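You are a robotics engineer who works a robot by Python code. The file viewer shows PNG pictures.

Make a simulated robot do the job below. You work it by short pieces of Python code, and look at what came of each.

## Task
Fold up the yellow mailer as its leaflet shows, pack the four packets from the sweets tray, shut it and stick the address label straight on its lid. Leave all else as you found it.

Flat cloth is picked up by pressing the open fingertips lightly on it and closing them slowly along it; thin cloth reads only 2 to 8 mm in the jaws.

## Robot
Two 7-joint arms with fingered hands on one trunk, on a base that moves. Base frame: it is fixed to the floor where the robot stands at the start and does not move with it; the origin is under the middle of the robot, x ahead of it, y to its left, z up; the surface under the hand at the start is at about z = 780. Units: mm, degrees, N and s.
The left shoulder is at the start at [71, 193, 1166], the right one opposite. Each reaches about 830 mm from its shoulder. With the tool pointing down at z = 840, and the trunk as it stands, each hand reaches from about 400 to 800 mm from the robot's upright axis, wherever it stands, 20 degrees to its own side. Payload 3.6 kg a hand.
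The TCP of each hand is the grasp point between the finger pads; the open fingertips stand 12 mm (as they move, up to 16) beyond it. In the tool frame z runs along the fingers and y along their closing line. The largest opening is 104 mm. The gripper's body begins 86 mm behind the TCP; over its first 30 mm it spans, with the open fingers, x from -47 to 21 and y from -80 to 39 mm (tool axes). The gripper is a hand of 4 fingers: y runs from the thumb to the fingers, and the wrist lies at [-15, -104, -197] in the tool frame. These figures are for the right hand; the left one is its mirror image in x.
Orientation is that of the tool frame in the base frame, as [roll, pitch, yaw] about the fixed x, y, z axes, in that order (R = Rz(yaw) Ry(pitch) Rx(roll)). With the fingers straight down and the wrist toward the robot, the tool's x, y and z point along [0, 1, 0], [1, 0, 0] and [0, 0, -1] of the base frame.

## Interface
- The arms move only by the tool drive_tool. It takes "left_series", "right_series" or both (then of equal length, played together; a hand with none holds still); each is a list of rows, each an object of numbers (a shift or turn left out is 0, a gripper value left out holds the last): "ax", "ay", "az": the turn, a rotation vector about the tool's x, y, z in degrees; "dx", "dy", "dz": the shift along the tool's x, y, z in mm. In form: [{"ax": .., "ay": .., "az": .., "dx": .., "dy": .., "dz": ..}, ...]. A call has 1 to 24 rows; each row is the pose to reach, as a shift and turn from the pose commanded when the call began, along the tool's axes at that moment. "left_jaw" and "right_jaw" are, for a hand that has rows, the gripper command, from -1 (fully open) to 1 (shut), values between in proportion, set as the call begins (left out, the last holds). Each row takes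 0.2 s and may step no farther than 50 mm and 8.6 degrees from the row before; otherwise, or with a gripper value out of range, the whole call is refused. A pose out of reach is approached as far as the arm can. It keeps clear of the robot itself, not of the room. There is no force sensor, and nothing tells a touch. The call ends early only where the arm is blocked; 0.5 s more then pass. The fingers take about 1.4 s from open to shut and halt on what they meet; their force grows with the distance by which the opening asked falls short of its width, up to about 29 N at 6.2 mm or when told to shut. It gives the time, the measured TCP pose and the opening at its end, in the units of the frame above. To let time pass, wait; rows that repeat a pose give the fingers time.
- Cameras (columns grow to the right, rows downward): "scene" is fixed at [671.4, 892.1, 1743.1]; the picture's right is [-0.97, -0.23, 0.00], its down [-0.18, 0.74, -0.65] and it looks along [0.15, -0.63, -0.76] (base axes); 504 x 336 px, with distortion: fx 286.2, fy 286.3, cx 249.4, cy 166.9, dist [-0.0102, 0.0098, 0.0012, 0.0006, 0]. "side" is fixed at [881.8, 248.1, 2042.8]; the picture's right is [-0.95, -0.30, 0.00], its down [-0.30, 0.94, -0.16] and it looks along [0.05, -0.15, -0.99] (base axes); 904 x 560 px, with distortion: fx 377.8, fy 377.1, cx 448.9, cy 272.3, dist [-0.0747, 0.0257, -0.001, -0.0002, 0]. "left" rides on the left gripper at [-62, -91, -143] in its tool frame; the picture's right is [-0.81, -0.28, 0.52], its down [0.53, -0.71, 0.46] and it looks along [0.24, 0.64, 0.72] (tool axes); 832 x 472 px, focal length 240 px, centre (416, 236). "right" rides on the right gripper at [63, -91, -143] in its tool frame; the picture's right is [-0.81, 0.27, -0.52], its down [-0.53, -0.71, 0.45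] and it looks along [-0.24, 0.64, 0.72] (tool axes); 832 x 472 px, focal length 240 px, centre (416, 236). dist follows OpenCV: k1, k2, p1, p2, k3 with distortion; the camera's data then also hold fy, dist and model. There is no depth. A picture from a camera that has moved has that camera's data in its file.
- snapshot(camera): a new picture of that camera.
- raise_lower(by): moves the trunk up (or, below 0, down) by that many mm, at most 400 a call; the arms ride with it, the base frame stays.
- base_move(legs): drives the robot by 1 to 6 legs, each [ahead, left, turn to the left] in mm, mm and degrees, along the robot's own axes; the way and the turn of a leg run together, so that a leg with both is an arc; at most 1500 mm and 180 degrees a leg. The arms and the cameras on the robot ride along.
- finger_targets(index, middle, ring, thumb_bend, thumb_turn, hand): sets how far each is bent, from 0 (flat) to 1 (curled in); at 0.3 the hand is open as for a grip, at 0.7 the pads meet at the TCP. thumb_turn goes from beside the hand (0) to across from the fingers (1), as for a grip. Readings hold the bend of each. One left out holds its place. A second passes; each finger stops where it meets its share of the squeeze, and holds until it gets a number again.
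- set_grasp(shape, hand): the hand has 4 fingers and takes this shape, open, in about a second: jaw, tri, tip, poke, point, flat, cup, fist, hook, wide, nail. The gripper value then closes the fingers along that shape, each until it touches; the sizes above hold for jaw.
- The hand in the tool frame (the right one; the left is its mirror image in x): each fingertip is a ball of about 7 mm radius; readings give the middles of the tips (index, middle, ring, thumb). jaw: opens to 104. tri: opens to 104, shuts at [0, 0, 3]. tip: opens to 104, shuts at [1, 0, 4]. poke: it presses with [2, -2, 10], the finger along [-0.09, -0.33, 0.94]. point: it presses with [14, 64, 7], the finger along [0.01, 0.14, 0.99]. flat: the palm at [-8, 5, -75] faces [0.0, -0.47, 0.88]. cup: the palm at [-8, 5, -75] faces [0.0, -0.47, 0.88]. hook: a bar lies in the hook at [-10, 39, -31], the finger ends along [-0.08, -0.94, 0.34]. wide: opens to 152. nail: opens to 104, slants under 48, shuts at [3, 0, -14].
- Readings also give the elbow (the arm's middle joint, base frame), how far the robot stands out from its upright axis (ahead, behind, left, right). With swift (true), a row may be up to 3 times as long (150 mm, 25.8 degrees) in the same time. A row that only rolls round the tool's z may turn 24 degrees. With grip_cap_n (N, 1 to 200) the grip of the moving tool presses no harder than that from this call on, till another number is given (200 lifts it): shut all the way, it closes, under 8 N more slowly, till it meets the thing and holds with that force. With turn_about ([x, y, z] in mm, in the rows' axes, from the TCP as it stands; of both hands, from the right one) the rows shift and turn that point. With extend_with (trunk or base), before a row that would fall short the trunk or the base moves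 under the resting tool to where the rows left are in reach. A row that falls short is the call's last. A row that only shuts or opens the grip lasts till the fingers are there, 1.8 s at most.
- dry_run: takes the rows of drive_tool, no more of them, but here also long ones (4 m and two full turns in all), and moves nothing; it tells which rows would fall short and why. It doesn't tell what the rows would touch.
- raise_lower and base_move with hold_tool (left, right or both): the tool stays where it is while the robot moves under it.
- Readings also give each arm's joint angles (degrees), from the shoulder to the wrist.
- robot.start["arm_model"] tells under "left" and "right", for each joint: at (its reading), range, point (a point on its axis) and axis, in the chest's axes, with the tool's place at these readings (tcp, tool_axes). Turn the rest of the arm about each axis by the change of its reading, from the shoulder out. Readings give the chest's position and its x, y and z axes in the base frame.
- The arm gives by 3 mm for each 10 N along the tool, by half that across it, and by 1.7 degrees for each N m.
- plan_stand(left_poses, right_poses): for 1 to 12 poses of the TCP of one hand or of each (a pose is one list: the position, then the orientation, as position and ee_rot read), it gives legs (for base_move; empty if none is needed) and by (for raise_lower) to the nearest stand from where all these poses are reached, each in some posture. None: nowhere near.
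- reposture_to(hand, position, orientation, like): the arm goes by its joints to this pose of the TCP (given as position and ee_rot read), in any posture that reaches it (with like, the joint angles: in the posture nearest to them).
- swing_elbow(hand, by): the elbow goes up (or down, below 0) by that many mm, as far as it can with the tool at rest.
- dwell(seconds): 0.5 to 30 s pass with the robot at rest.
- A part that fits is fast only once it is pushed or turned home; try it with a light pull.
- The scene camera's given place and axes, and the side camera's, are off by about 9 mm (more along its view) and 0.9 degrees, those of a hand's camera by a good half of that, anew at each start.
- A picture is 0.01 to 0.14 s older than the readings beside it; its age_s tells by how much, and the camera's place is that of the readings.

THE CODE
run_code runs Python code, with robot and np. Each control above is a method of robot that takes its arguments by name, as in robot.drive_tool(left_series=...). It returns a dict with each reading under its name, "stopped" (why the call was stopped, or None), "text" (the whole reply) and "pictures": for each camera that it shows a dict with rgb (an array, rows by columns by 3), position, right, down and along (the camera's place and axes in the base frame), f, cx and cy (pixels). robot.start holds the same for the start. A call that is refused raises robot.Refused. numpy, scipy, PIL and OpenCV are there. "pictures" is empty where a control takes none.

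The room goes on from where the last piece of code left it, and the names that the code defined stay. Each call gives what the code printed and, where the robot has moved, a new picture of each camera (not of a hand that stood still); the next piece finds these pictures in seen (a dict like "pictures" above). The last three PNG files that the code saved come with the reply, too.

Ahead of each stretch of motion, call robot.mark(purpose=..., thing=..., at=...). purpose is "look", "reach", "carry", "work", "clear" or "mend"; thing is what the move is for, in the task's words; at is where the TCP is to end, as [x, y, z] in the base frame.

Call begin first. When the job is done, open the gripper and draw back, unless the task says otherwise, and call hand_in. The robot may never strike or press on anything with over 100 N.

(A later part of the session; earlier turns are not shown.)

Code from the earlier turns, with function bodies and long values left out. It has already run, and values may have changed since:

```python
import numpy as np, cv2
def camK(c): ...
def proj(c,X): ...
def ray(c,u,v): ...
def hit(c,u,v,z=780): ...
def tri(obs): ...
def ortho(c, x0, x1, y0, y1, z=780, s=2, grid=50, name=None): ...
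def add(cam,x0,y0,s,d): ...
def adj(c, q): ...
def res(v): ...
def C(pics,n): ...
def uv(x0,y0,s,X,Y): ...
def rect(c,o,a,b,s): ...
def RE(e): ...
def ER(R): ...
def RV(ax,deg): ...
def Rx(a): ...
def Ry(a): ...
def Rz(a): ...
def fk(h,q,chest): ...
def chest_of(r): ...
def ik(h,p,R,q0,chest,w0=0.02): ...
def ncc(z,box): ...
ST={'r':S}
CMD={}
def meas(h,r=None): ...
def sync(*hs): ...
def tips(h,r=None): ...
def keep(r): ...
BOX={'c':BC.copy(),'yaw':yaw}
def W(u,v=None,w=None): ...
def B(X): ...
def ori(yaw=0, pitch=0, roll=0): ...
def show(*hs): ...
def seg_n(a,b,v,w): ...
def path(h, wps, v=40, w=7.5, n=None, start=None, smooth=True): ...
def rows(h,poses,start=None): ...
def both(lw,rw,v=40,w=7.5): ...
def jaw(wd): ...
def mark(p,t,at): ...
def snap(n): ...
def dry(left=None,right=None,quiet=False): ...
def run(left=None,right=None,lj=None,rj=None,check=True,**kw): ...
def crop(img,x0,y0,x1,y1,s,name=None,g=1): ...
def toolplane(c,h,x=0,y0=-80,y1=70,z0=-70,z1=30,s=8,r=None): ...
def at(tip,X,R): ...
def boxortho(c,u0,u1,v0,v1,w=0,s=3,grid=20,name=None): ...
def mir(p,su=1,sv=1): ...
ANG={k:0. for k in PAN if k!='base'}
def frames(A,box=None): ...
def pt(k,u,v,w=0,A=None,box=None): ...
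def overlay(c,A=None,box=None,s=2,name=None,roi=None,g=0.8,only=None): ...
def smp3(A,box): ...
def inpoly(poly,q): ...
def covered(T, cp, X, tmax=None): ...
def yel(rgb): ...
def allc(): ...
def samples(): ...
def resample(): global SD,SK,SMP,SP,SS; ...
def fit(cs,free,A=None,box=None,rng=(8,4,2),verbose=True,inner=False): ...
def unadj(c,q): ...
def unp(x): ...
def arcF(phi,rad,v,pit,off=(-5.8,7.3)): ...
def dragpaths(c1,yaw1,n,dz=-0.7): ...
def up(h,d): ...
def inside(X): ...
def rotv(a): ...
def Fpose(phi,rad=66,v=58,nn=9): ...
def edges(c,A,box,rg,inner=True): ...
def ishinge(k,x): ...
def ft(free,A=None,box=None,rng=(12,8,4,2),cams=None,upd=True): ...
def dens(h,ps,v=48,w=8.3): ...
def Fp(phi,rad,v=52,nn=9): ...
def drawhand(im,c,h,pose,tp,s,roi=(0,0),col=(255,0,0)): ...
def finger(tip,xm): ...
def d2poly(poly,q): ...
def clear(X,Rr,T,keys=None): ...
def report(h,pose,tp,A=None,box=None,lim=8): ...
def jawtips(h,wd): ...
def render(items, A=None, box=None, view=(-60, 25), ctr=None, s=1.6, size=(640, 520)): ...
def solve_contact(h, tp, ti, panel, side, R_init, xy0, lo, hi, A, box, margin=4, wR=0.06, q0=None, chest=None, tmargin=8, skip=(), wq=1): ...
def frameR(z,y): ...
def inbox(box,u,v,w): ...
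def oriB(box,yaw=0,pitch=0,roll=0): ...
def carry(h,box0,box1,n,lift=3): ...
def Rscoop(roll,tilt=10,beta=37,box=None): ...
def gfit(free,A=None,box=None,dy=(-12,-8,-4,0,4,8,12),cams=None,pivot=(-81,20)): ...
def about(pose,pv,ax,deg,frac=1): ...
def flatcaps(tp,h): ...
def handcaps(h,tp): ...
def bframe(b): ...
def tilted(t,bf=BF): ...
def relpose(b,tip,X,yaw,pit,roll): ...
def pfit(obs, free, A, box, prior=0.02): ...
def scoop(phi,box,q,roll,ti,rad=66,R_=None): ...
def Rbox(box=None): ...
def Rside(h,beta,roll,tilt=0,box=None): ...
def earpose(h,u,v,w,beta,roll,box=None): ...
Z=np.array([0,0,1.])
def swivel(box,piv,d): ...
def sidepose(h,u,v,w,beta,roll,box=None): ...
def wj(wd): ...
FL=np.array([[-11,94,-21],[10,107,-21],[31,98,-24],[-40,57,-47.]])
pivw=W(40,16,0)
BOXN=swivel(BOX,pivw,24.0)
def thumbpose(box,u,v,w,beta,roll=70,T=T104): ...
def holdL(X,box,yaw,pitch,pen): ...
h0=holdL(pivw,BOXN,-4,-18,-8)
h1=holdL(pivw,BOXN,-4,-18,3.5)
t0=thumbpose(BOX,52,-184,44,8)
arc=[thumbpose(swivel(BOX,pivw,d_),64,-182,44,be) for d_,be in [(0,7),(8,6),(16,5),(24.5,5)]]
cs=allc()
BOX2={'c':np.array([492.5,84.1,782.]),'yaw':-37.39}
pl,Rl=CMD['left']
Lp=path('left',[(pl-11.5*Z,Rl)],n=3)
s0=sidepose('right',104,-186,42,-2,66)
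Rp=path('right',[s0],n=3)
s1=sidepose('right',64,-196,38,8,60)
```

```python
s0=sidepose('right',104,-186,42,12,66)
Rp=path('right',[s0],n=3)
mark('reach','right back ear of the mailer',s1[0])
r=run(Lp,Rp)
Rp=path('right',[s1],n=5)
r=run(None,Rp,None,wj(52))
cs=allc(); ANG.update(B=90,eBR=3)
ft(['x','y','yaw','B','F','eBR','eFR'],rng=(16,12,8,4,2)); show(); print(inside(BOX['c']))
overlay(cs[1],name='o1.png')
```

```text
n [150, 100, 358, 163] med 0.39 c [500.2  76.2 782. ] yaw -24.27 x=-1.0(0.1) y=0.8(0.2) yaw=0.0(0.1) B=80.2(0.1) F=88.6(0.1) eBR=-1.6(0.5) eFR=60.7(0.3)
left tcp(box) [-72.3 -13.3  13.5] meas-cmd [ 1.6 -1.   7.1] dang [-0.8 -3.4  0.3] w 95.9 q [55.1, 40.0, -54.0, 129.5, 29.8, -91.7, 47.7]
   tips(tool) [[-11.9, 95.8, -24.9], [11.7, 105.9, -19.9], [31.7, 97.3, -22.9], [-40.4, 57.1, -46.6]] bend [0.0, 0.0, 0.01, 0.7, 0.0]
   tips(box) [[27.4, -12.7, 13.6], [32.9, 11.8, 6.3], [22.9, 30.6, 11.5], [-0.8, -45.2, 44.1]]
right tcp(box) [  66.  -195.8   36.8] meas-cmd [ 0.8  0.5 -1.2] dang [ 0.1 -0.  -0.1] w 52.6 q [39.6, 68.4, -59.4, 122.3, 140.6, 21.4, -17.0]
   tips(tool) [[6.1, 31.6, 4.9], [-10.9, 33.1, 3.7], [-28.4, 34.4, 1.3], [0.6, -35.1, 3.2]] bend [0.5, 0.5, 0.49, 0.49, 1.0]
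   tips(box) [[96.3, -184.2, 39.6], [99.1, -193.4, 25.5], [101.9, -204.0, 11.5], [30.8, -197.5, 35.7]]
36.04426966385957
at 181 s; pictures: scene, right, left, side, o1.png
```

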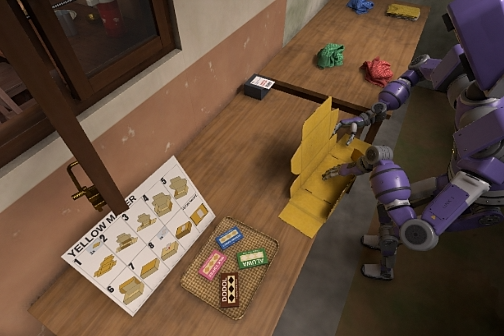

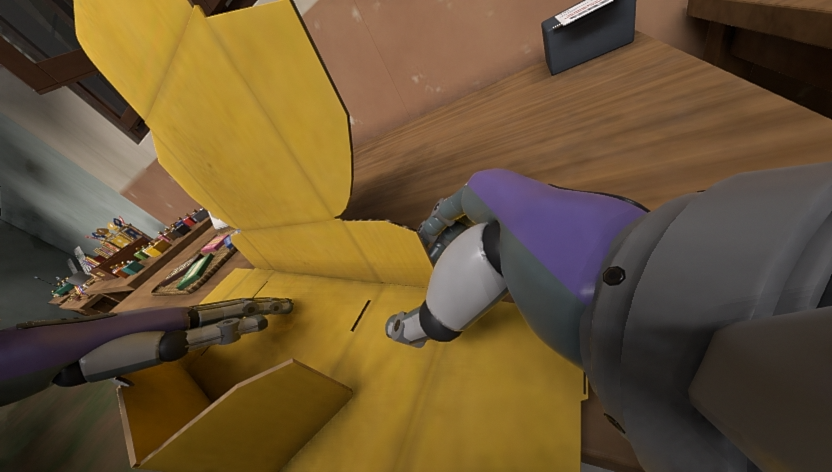

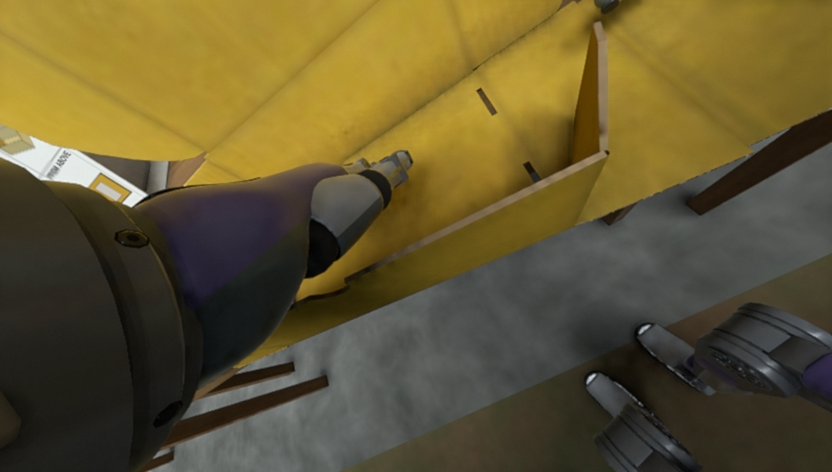

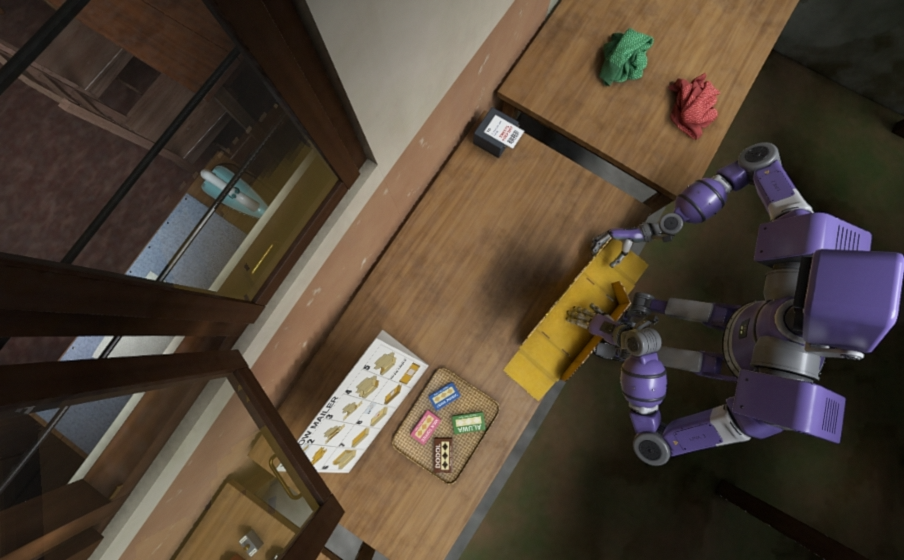

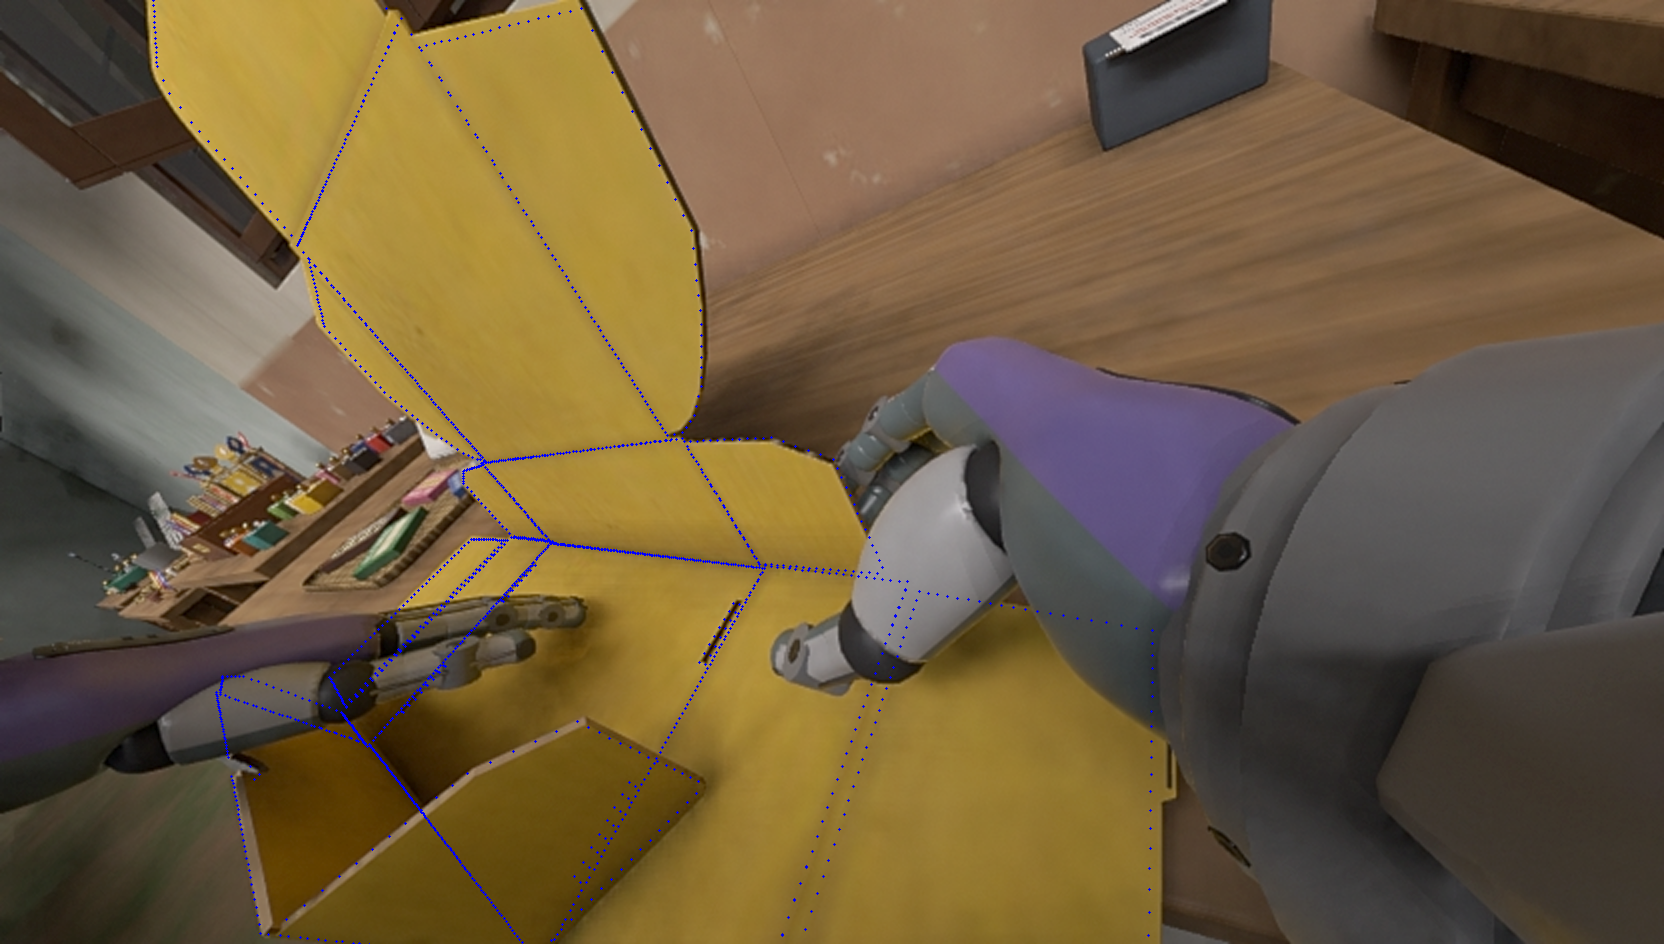

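```python
def idxpose(h,u,v,w,beta,roll,T=None,box=None):
    s=1 if h=='right' else -1
    T=jawtips(h,52) if T is None else T
    R_=Rside(h,beta,roll,0,box); return (inbox(box or BOX,u,v*s,w)-R_@T[0],R_)
def earpt(th,r_,uh=79.):
    t=np.radians(th); return uh-r_*np.sin(t)+8.3*np.cos(t), -123-r_*np.cos(t)-8.3*np.sin(t)
wps=[idxpose('right',*earpt(th,r_),41,be,60) for th,r_,be in [(0,63,8),(20,61,7),(40,57,5),(60,52,2),(80,47,-2)]]
print([np.round(B(x[0])).tolist() for x in wps])
Rp=path('right',wps,v=11,w=4); print(len(Rp))
mark('work','right ears of the mailer',Rp[-1][0])
r=run(None,Rp)
cs=allc(); ANG.update(B=90,eBR=78,eFR=78)
ft(['x','y','yaw','B','F','eBR','eFR'],rng=(16,12,8,4,2)); show(); print(inside(BOX['c']))
overlay(cs[1],name='o1.png'); overlay(cs[0],name='o0.png')
```

```text
[[56.0, -197.0, 38.0], [34.0, -194.0, 38.0], [16.0, -181.0, 38.0], [5.0, -164.0, 38.0], [1.0, -145.0, 38.0]]
10
n [114, 200, 198, 153] med 0.39 c [500.3  75.9 782. ] yaw -24.33 x=0.2(0.1) y=-0.3(0.2) yaw=-0.1(0.0) B=90.5(0.1) F=90.3(0.1) eBR=82.4(0.3) eFR=81.2(0.4)
left tcp(box) [-71.8 -14.1  12.8] meas-cmd [ 2.4 -1.8  6.4] dang [-0.8 -3.4  0.3] w 95.9 q [55.1, 40.0, -54.0, 129.4, 29.8, -91.6, 47.7]
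   tips(tool) [[-11.9, 95.8, -24.9], [11.7, 105.9, -19.9], [31.7, 97.3, -22.9], [-40.4, 57.1, -46.6]] bend [0.0, 0.0, 0.01, 0.7, 0.0]
   tips(box) [[27.9, -13.4, 12.9], [33.3, 11.1, 5.6], [23.3, 30.0, 10.8], [-0.3, -45.9, 43.4]]
right tcp(box) [   1.9 -144.6   37.6] meas-cmd [ 1.1 -0.1 -0.2] dang [-0. -0. -0.] w 51.7 q [36.9, 54.9, -67.5, 131.4, 141.3, 49.2, -29.1]
   tips(tool) [[6.1, 31.6, 4.9], [-10.9, 33.1, 3.7], [-28.4, 34.4, 1.3], [0.5, -33.4, 2.9]] bend [0.51, 0.5, 0.49, 0.49, 1.0]
   tips(box) [[33.7, -138.4, 40.5], [34.9, -148.0, 26.3], [35.8, -158.8, 12.4], [-31.4, -140.7, 36.6]]
36.28365503665507
at 184 s; pictures: scene, right, side, o1.png, o0.png
```

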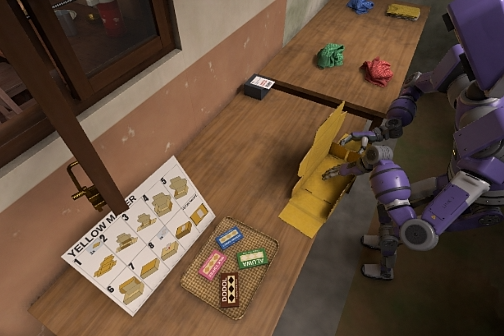

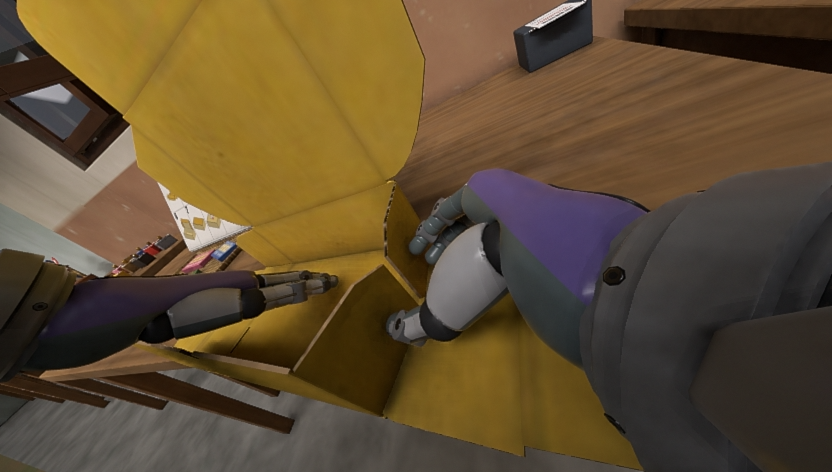

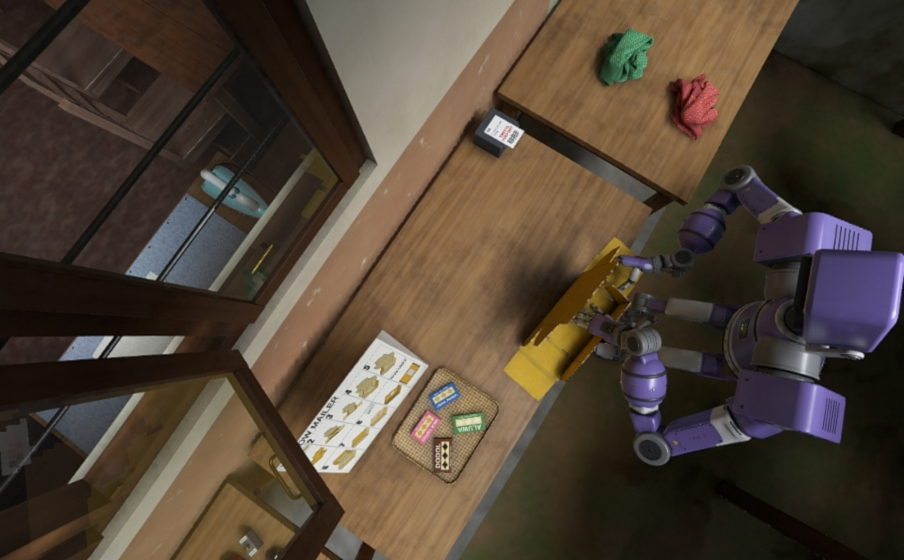

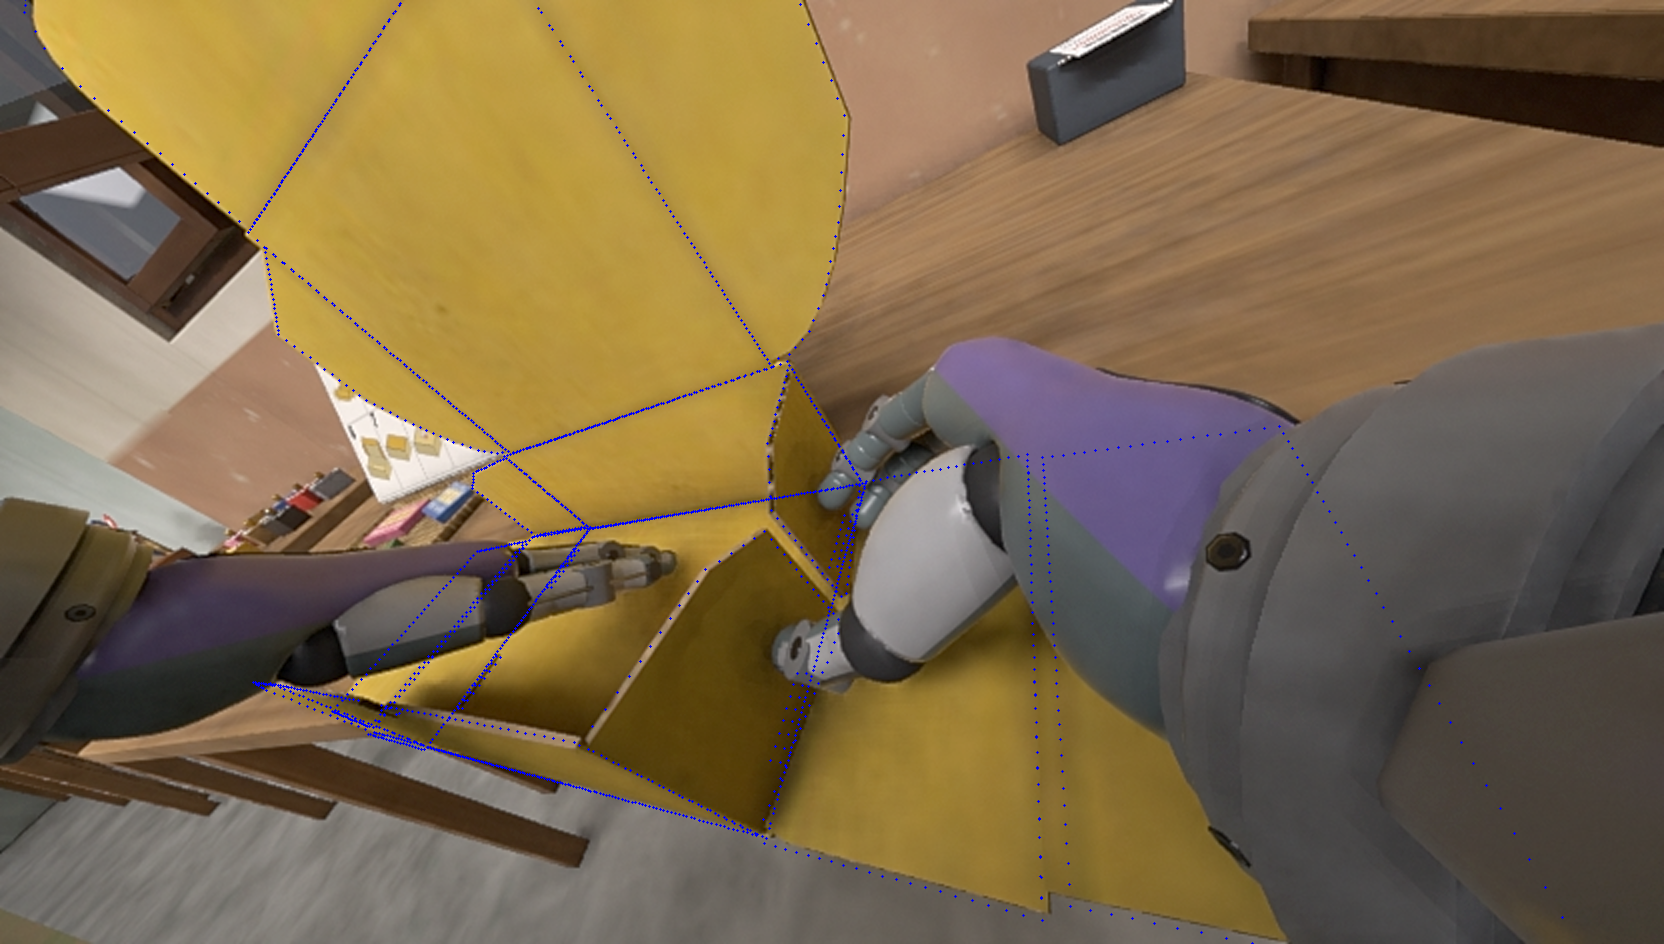

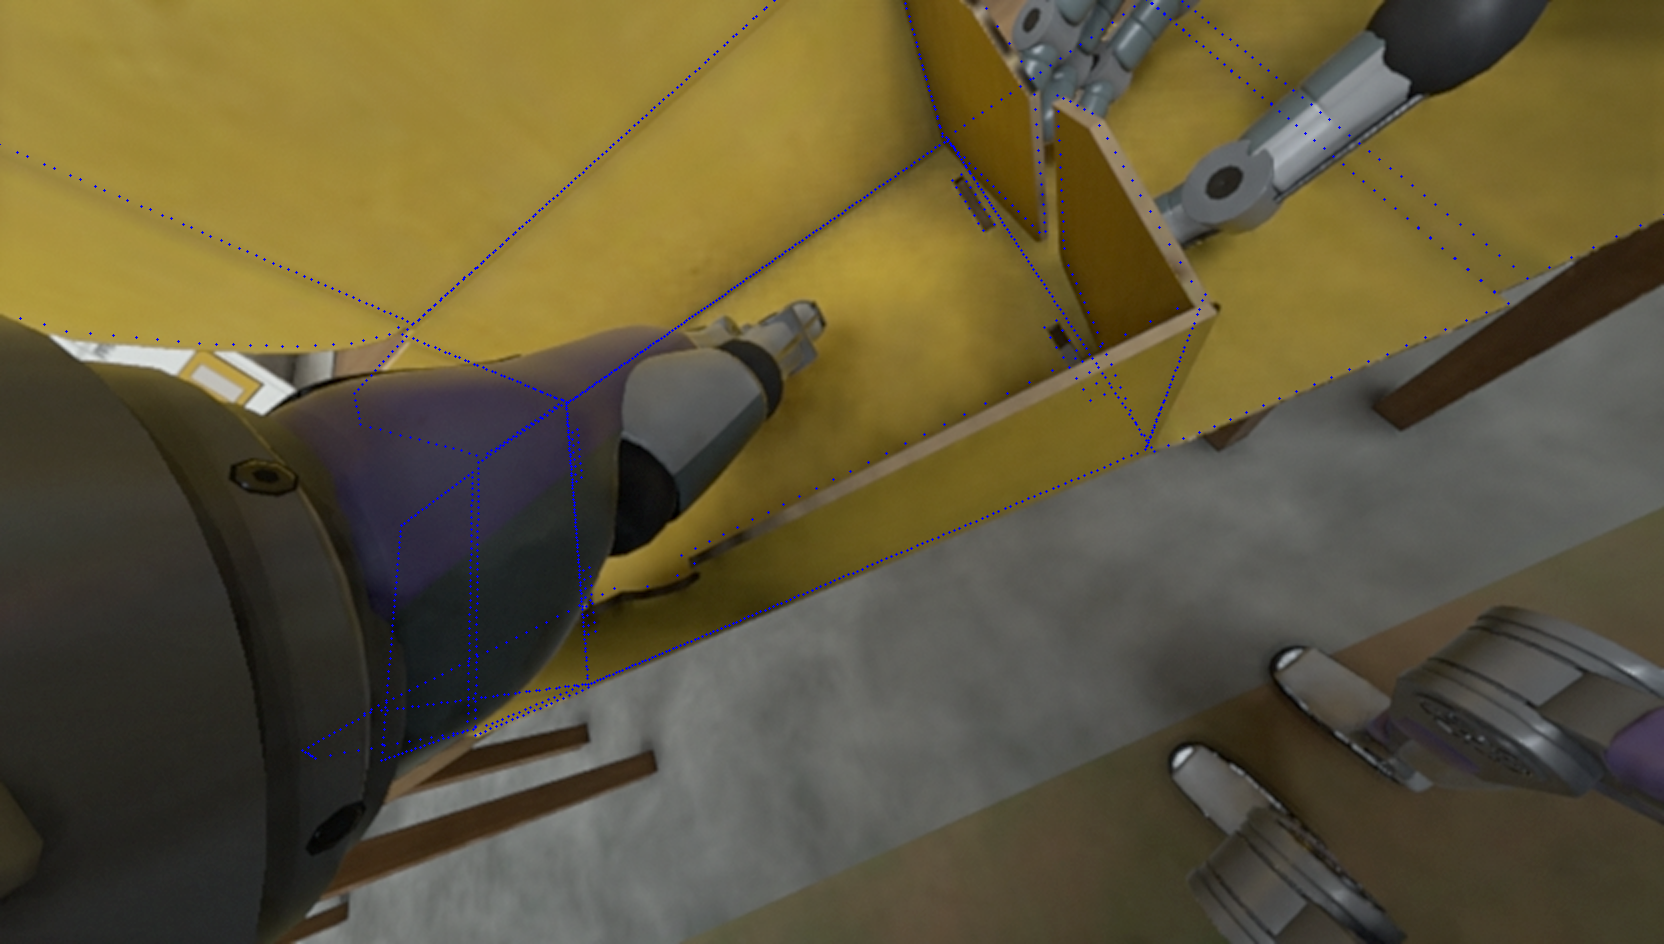

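```python
Rp=path('right',[sidepose('right',-1,-96,38,-3,60)],v=9); print(len(Rp))
mark('work','right ears of the mailer',Rp[-1][0])
r=run(None,Rp)
cs=allc(); ANG.update(B=86,F=86,eBR=127,eFR=127)
ft(['x','y','yaw','B','F','eBR','eFR'],rng=(20,14,8,4,2)); show()
overlay(cs[1],name='o1.png'); overlay(cs[0],name='o0.png')
```

```text
7
n [135, 159, 207, 221] med 0.5 c [500.   75.9 782. ] yaw -24.37 x=-0.4(0.2) y=-0.1(0.3) yaw=-0.0(0.1) B=88.3(0.1) F=86.8(0.1) eBR=130.9(0.5) eFR=135.7(0.4)
left tcp(box) [-71.8 -14.   13.1] meas-cmd [ 2.1 -2.   6.7] dang [-0.8 -3.5  0.3] w 95.9 q [55.0, 40.1, -54.0, 129.5, 29.8, -91.6, 47.7]
   tips(tool) [[-11.9, 95.8, -24.9], [10.6, 106.2, -19.0], [31.7, 97.3, -22.9], [-40.4, 57.1, -46.6]] bend [0.0, 0.0, 0.01, 0.7, 0.0]
   tips(box) [[27.9, -13.3, 13.3], [33.6, 10.2, 5.1], [23.4, 30.1, 11.2], [-0.3, -45.8, 43.8]]
right tcp(box) [ -0.7 -96.5  37.7] meas-cmd [-0.1 -0.8 -0.3] dang [-0.   0.2  0.1] w 51.5 q [40.8, 45.0, -69.0, 128.3, 145.7, 54.7, -36.0]
   tips(tool) [[7.0, 32.8, 4.6], [-10.9, 33.1, 3.7], [-28.4, 34.4, 1.3], [1.0, -33.4, 3.8]] bend [0.5, 0.5, 0.49, 0.51, 1.0]
   tips(box) [[32.5, -90.7, 41.4], [32.2, -100.5, 26.3], [32.9, -111.4, 12.4], [-33.9, -91.1, 36.7]]
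at 186 s; pictures: scene, right, side, o1.png, o0.png
```

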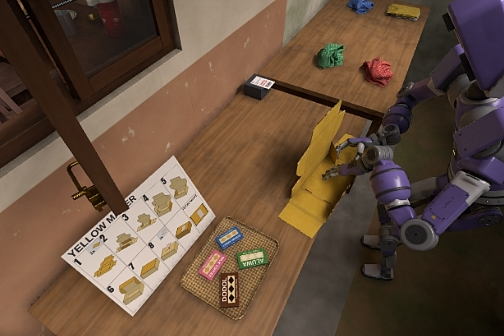

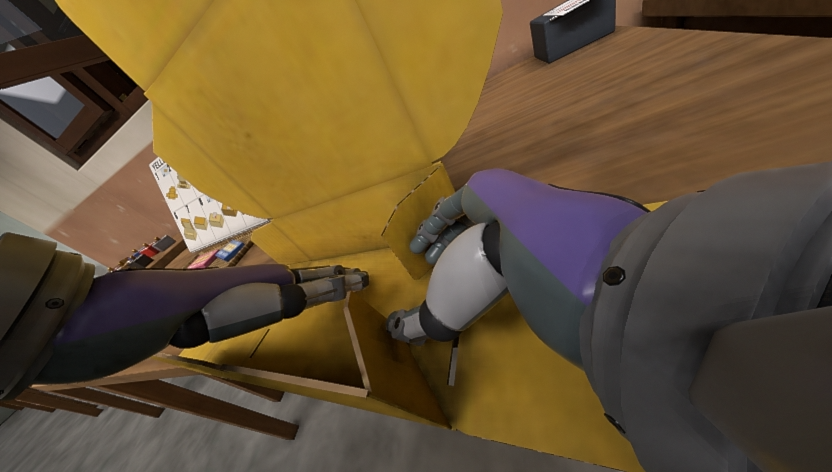

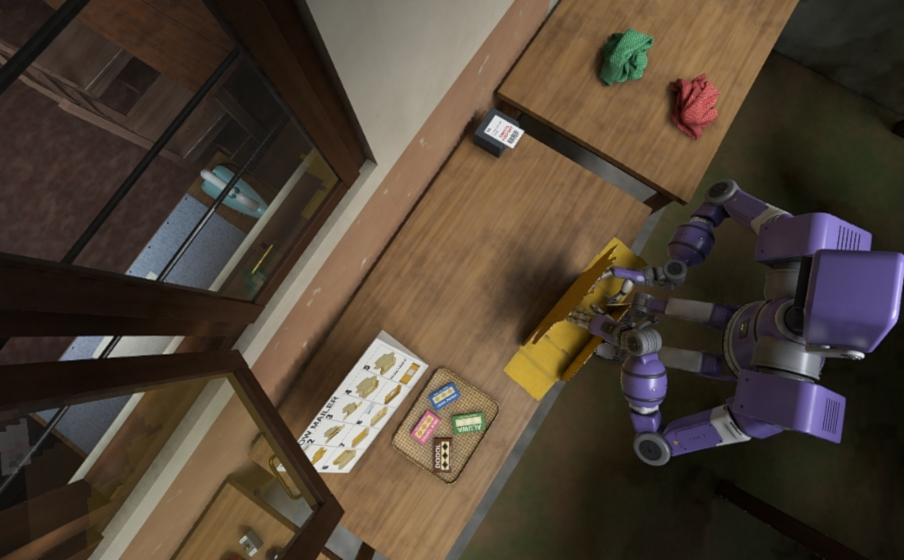

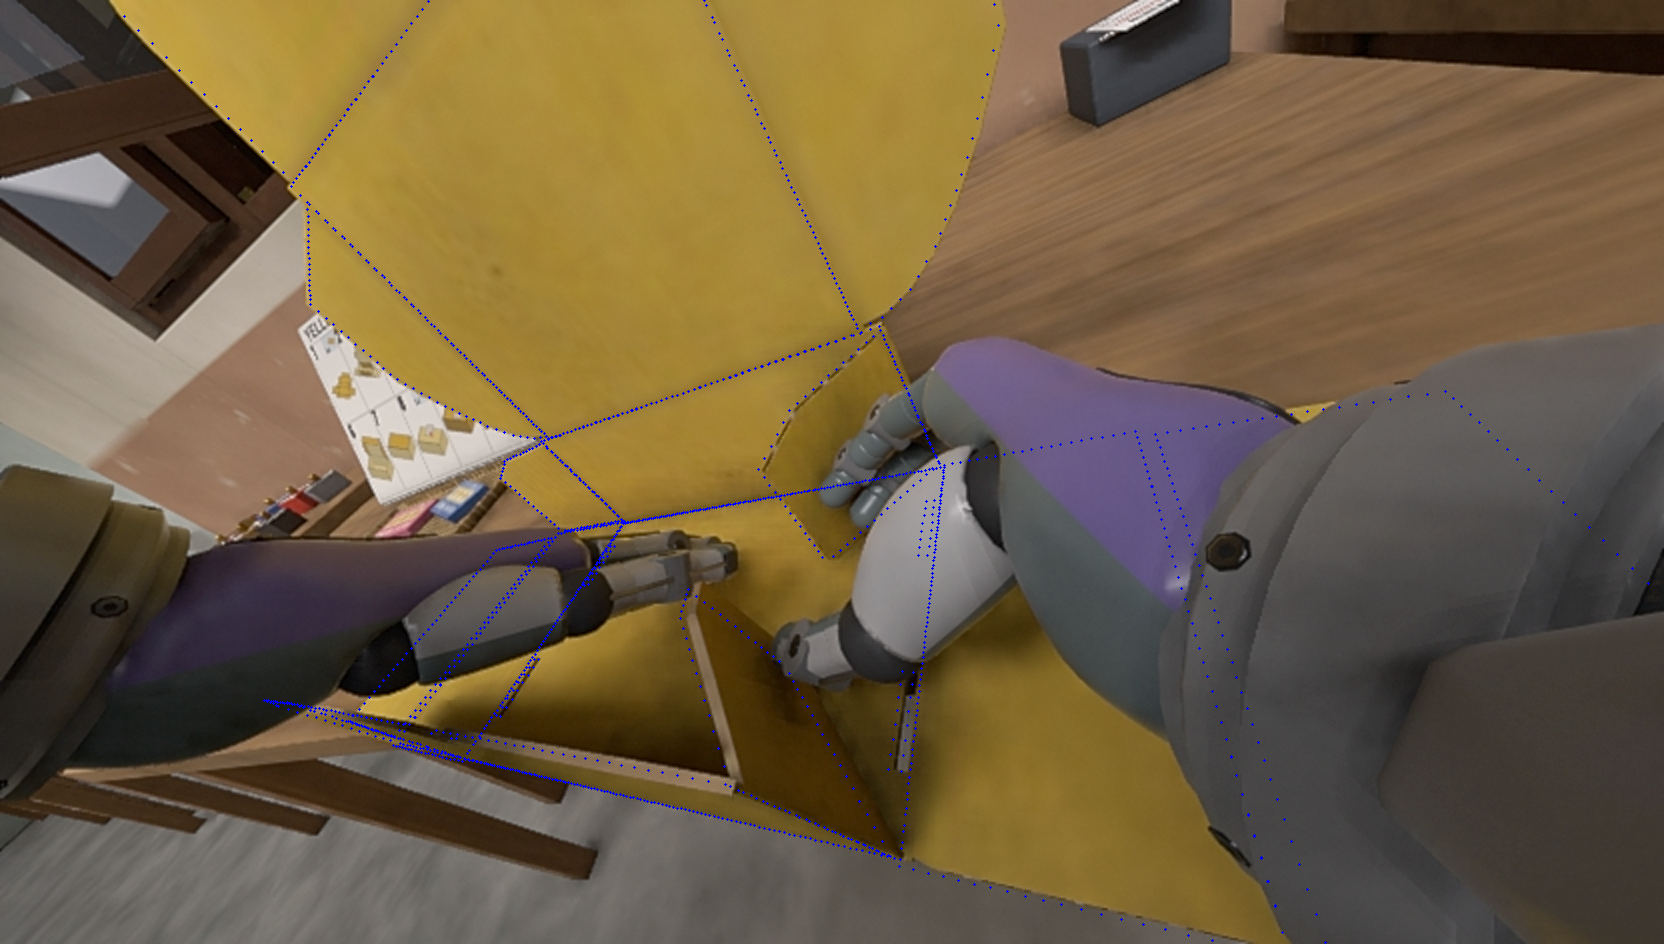

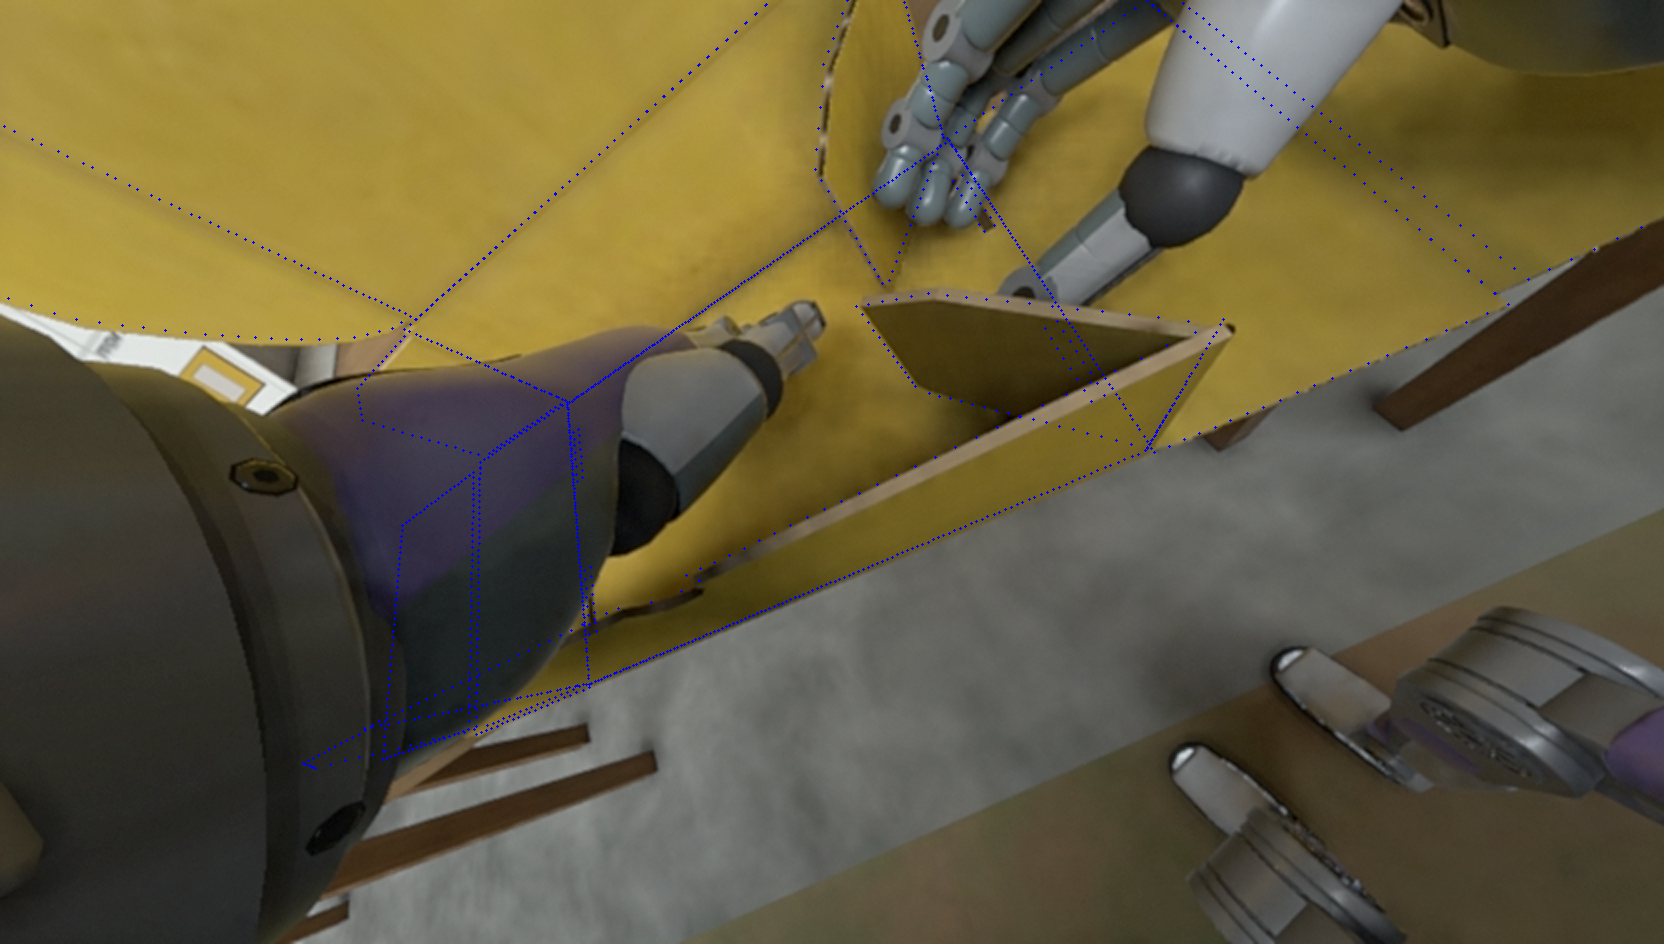

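```python
Rp=path('right',[sidepose('right',-2,-150,44,-3,58)],v=14); print(len(Rp))
mark('clear','right ears of the mailer',Rp[-1][0])
r=run(None,Rp)
cs=allc(); ANG.update(B=86,F=86,eBR=93,eFR=97)
ft(['x','y','yaw','B','F','eBR','eFR'],rng=(20,14,8,4,2)); show()
overlay(cs[0],name='o0.png')
```

```text
5
n [156, 136, 175, 272] med 0.42 c [500.   75.9 782. ] yaw -24.39 x=0.1(0.1) y=0.1(0.2) yaw=-0.0(0.1) B=85.3(0.1) F=82.9(0.1) eBR=86.2(0.3) eFR=90.1(0.4)
left tcp(box) [-72.  -14.   12.7] meas-cmd [ 1.9 -1.8  6.3] dang [-0.8 -3.4  0.2] w 95.9 q [55.0, 40.1, -54.0, 129.5, 29.8, -91.6, 47.7]
   tips(tool) [[-11.9, 95.8, -24.9], [11.4, 106.3, -20.2], [31.7, 97.3, -22.9], [-40.4, 57.1, -46.6]] bend [0.0, 0.0, 0.01, 0.7, 0.0]
   tips(box) [[27.7, -13.4, 12.8], [33.7, 10.8, 5.7], [23.2, 30.0, 10.6], [-0.5, -45.8, 43.4]]
right tcp(box) [  -0.4 -149.8   42.6] meas-cmd [ 1.5  0.3 -1.4] dang [0.4 0.  0.1] w 52.5 q [36.7, 55.8, -67.4, 134.1, 143.7, 52.3, -31.7]
   tips(tool) [[7.0, 32.8, 4.6], [-10.9, 33.1, 3.7], [-28.4, 34.4, 1.3], [0.0, -35.0, 2.9]] bend [0.5, 0.5, 0.49, 0.49, 1.0]
   tips(box) [[32.7, -143.8, 46.0], [32.4, -154.0, 31.3], [33.1, -165.3, 17.6], [-35.3, -145.6, 41.2]]
at 187 s; pictures: scene, right, side, o0.png
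```

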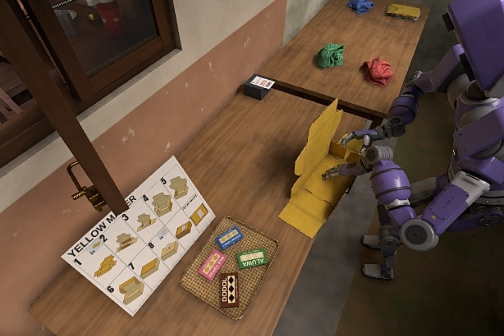

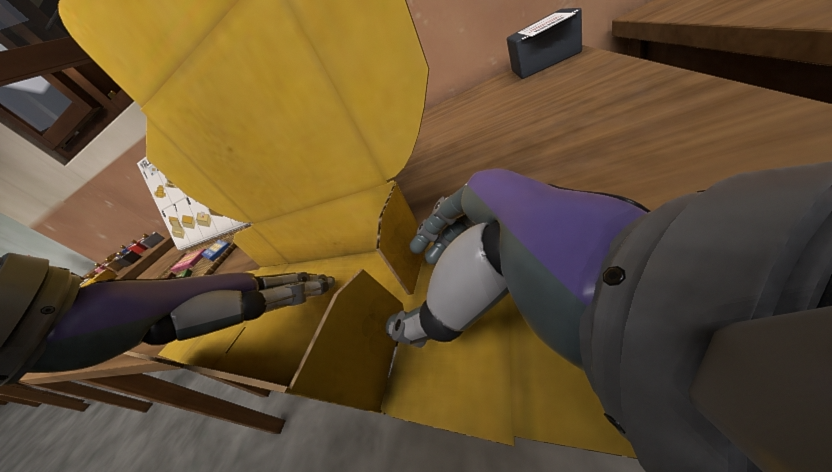

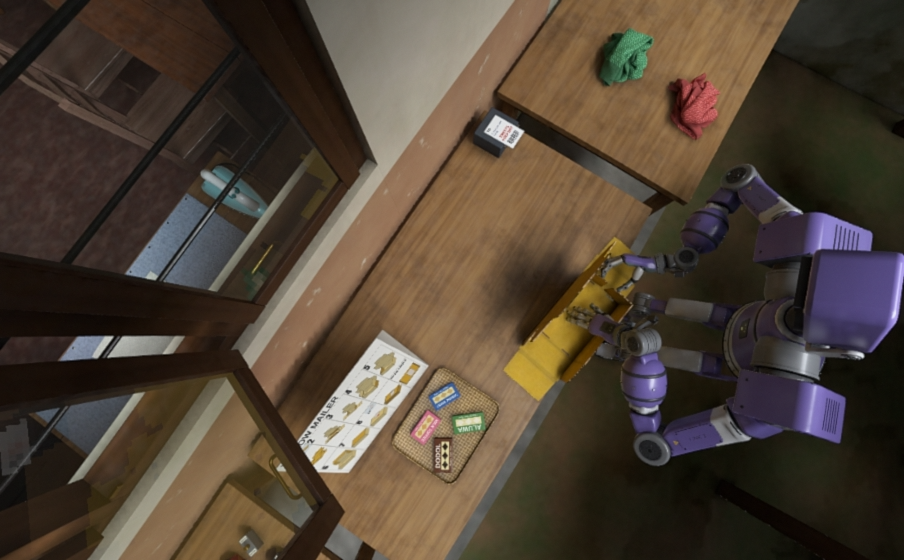

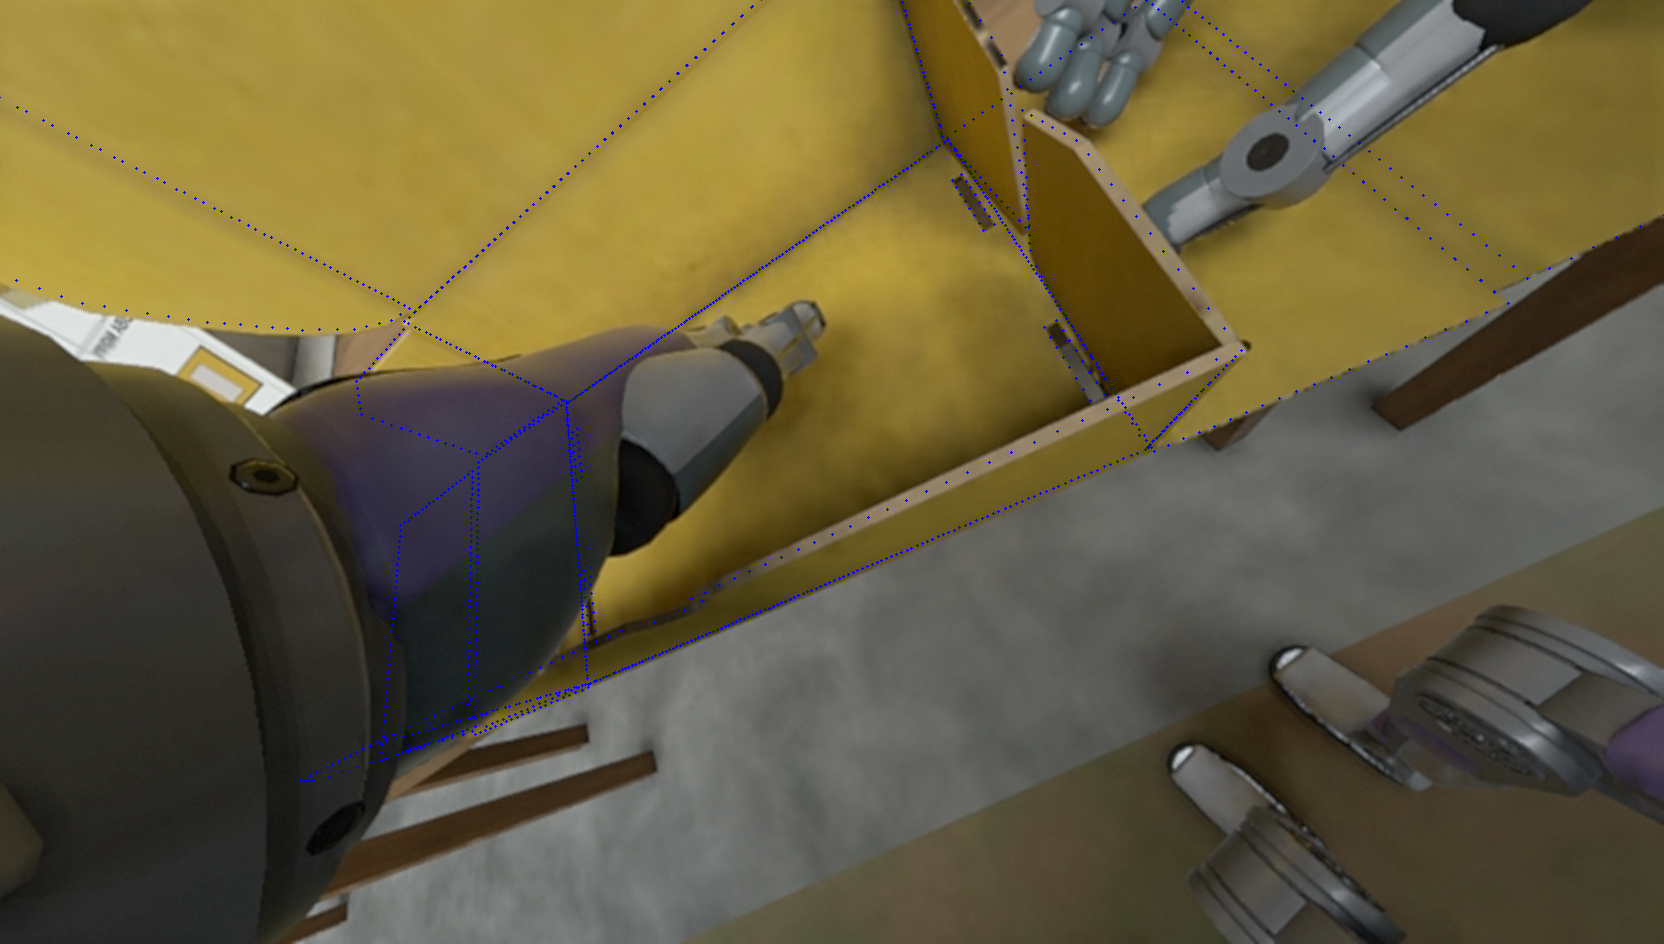

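```python
def chest_after(ch,base0,base1):
    (x0,y0,h0),(x1,y1,h1)=base0,base1
    Rr=Rz(h1-h0); p_=np.array([x1,y1,0])+Rr@(ch[0]-np.array([x0,y0,0]))
    return (p_,Rr@ch[1])
ch=chest_of(ST['r']); print(ch)
chN=chest_after(ch,(55.4,-3.1,0),(109,181,-15))
T52=jawtips('right',52); T52L=jawtips('left',52)
q=np.array(ST['r']['right_joint angles'])
for nm,ps in [('now',CMD['right']),('out',sidepose('right',0,-168,66,6,56)),('over',(W(8,-140,112),oriB(BOX,35,0,35))),('over2',(W(14,-80,108),oriB(BOX,40,0,20))),('down',(W(16,-45,50),oriB(BOX,42,0,6))),('hold',(W(16,-40,10),oriB(BOX,42,0,0)))]:
    q,e1,e2=ik('right',ps[0],ps[1],q,chN)
    print(nm,np.round(q),round(e1,1),round(e2,1),report('right',ps,T52,lim=22),np.round(B(ps[0]+ps[1]@np.array([-15,-104,-197]))),np.round([B(ps[0]+ps[1]@t) for t in T52]).tolist())
q=np.array(ST['r']['left_joint angles'])
for nm,ps in [('f0',sidepose('left',-66,-186,38,-12,60)),('f1',sidepose('left',-16,-181,38,-5,60)),('b0',sidepose('left',64,-196,38,8,60)),('end',sidepose('left',0,-96,38,-3,60))]:
    q,e1,e2=ik('left',ps[0],ps[1],q,chN)
    print(nm,np.round(q),round(e1,1),round(e2,1),np.round(B(ps[0]+ps[1]@np.array([15,-104,-197]))),np.round(ps[0]+ps[1]@np.array([15,-104,-197])))
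```

```text
(array([1.0850e+02, 6.0000e-01, 1.1782e+03]), array([[ 8.825e-01,  1.200e-03,  4.703e-01],
       [-1.100e-03,  1.000e+00, -5.000e-04],
       [-4.703e-01, -1.000e-04,  8.825e-01]]))
now [ 32.  77. -57. 127. 124.  19.  -3.] 0.0 0.0 th-eFR:14 f0-eBR:10 f1-eBR:19 f2-oR:12 f2-table:15 [-115. -319.  136.] [[31.0, -145.0, 47.0], [31.0, -154.0, 33.0], [31.0, -166.0, 21.0], [-35.0, -146.0, 42.0]]
out [ 33.  83. -52. 126.  97.   7.  26.] 0.0 0.0  [ -85. -350.  164.] [[32.0, -158.0, 69.0], [33.0, -167.0, 55.0], [35.0, -180.0, 43.0], [-33.0, -169.0, 64.0]]
over [ 57.  76. -48. 126.  90. -37.  22.] 0.0 0.0 f1-eBR:12 f2-eBR:11 f1-wR:21 f2-wR:9 palm-wR:12 [  -5. -302.  265.] [[31.0, -115.0, 112.0], [39.0, -127.0, 102.0], [49.0, -139.0, 96.0], [-20.0, -158.0, 110.0]]
over2 [ 66.  59. -52. 131.  61. -58.  39.] 0.0 0.0 f1-lid:21 f2-lid:7 palm-lid:15 f2-wR:18 palm-wR:15 [ -13. -209.  288.] [[35.0, -53.0, 106.0], [45.0, -66.0, 100.0], [57.0, -78.0, 99.0], [-12.0, -100.0, 105.0]]
down [ 65.  46. -61. 129.  36. -68.  41.] 0.0 0.0 f1-B:20 f2-B:5 f1-lid:20 f2-lid:6 palm-lid:20 [ -38. -141.  244.] [[36.0, -18.0, 47.0], [48.0, -31.0, 45.0], [60.0, -43.0, 47.0], [-9.0, -67.0, 47.0]]
hold [ 62.  42. -66. 125.  25. -69.  42.] 0.0 0.0 f0-base:-2 f1-base:-2 f2-base:2 th-base:-2 f1-B:19 f2-B:4 f2-lid:19 f0-table:0 f1-table:0 f2-table:4 th-table:0 [ -51. -121.  207.] [[37.0, -13.0, 6.0], [48.0, -26.0, 6.0], [60.0, -38.0, 10.0], [-9.0, -62.0, 7.0]]
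f0 [ 34.  82. -58. 117.  49.  16.  73.] 0.0 0.0 [-205.  339.  124.] [453. 469. 906.]
f1 [ 67.  75. -84. 107.  17.  17. 109.] 0.0 0.0 [-135.  349.  124.] [521. 450. 906.]
b0 [ 90.  59. -99.  79.  -3.  39. 132.] 0.0 0.0 [-14. 387. 124.] [647. 434. 906.]
end [ 62.  66. -77. 112.  -3.   3. 126.] 0.0 0.0 [-113.  268.  124.] [508. 367. 906.]
at 187 s; pictures: none, as the robot has not moved
```

```python
pl,Rl=CMD['left']
Lp=path('left',[(pl+18*Z,Rl),(pl+58*Z+Rbox()@np.array([-12,10,0.]),Rl)],n=4)
Rp=path('right',[sidepose('right',0,-168,66,6,56)],n=4)
mark('clear','mailer',Lp[-1][0])
r=run(Lp,Rp)
mark('reach','left ears of the mailer',W(-60,190,60))
r=keep(robot.base_move(legs=[[30,190,-15]],hold_tool='right')); print(r['stopped'],r['robot x, y, heading'])
sync(); show(); ch=chest_of(ST['r'])
cs=allc()
ft(['x','y','yaw','B','F','eBR','eFR'],rng=(12,8,4,2))
```

```text
None [112.8, 187.5, -15.0]
left tcp(box) [-58.  107.4  63.4] meas-cmd [0. 0. 0.] dang [0. 0. 0.] w 95.9 q [60.7, 41.9, -49.5, 134.7, 41.5, -100.6, 49.0]
   tips(tool) [[-11.9, 95.8, -24.9], [10.5, 106.6, -19.9], [31.7, 97.3, -22.9], [-40.4, 57.1, -46.6]] bend [0.0, 0.0, 0.01, 0.7, 0.0]
   tips(box) [[38.2, 81.7, 57.5], [50.0, 102.6, 49.4], [45.1, 124.7, 55.1], [4.4, 57.7, 90.1]]
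right tcp(box) [  -1.  -163.5   65.4] meas-cmd [0. 0. 0.] dang [0. 0. 0.] w 52.5 q [19.5, 82.2, -37.1, 125.8, 97.1, 4.7, 25.2]
   tips(tool) [[7.0, 32.8, 4.6], [-10.9, 33.1, 3.7], [-28.4, 34.4, 1.3], [0.0, -35.0, 2.9]] bend [0.5, 0.5, 0.49, 0.49, 1.0]
   tips(box) [[30.8, -152.4, 68.6], [32.2, -163.0, 54.2], [34.7, -174.6, 41.0], [-36.1, -164.8, 63.9]]
n [81, 240, 197, 234] med 0.35 c [500.6  75.  782. ] yaw -24.32 x=0.6(0.2) y=-1.0(0.2) yaw=0.1(0.0) B=85.7(0.1) F=83.3(0.1) eBR=88.0(0.3) eFR=89.4(0.6)
at 194 s; pictures: scene, right, left, side
```

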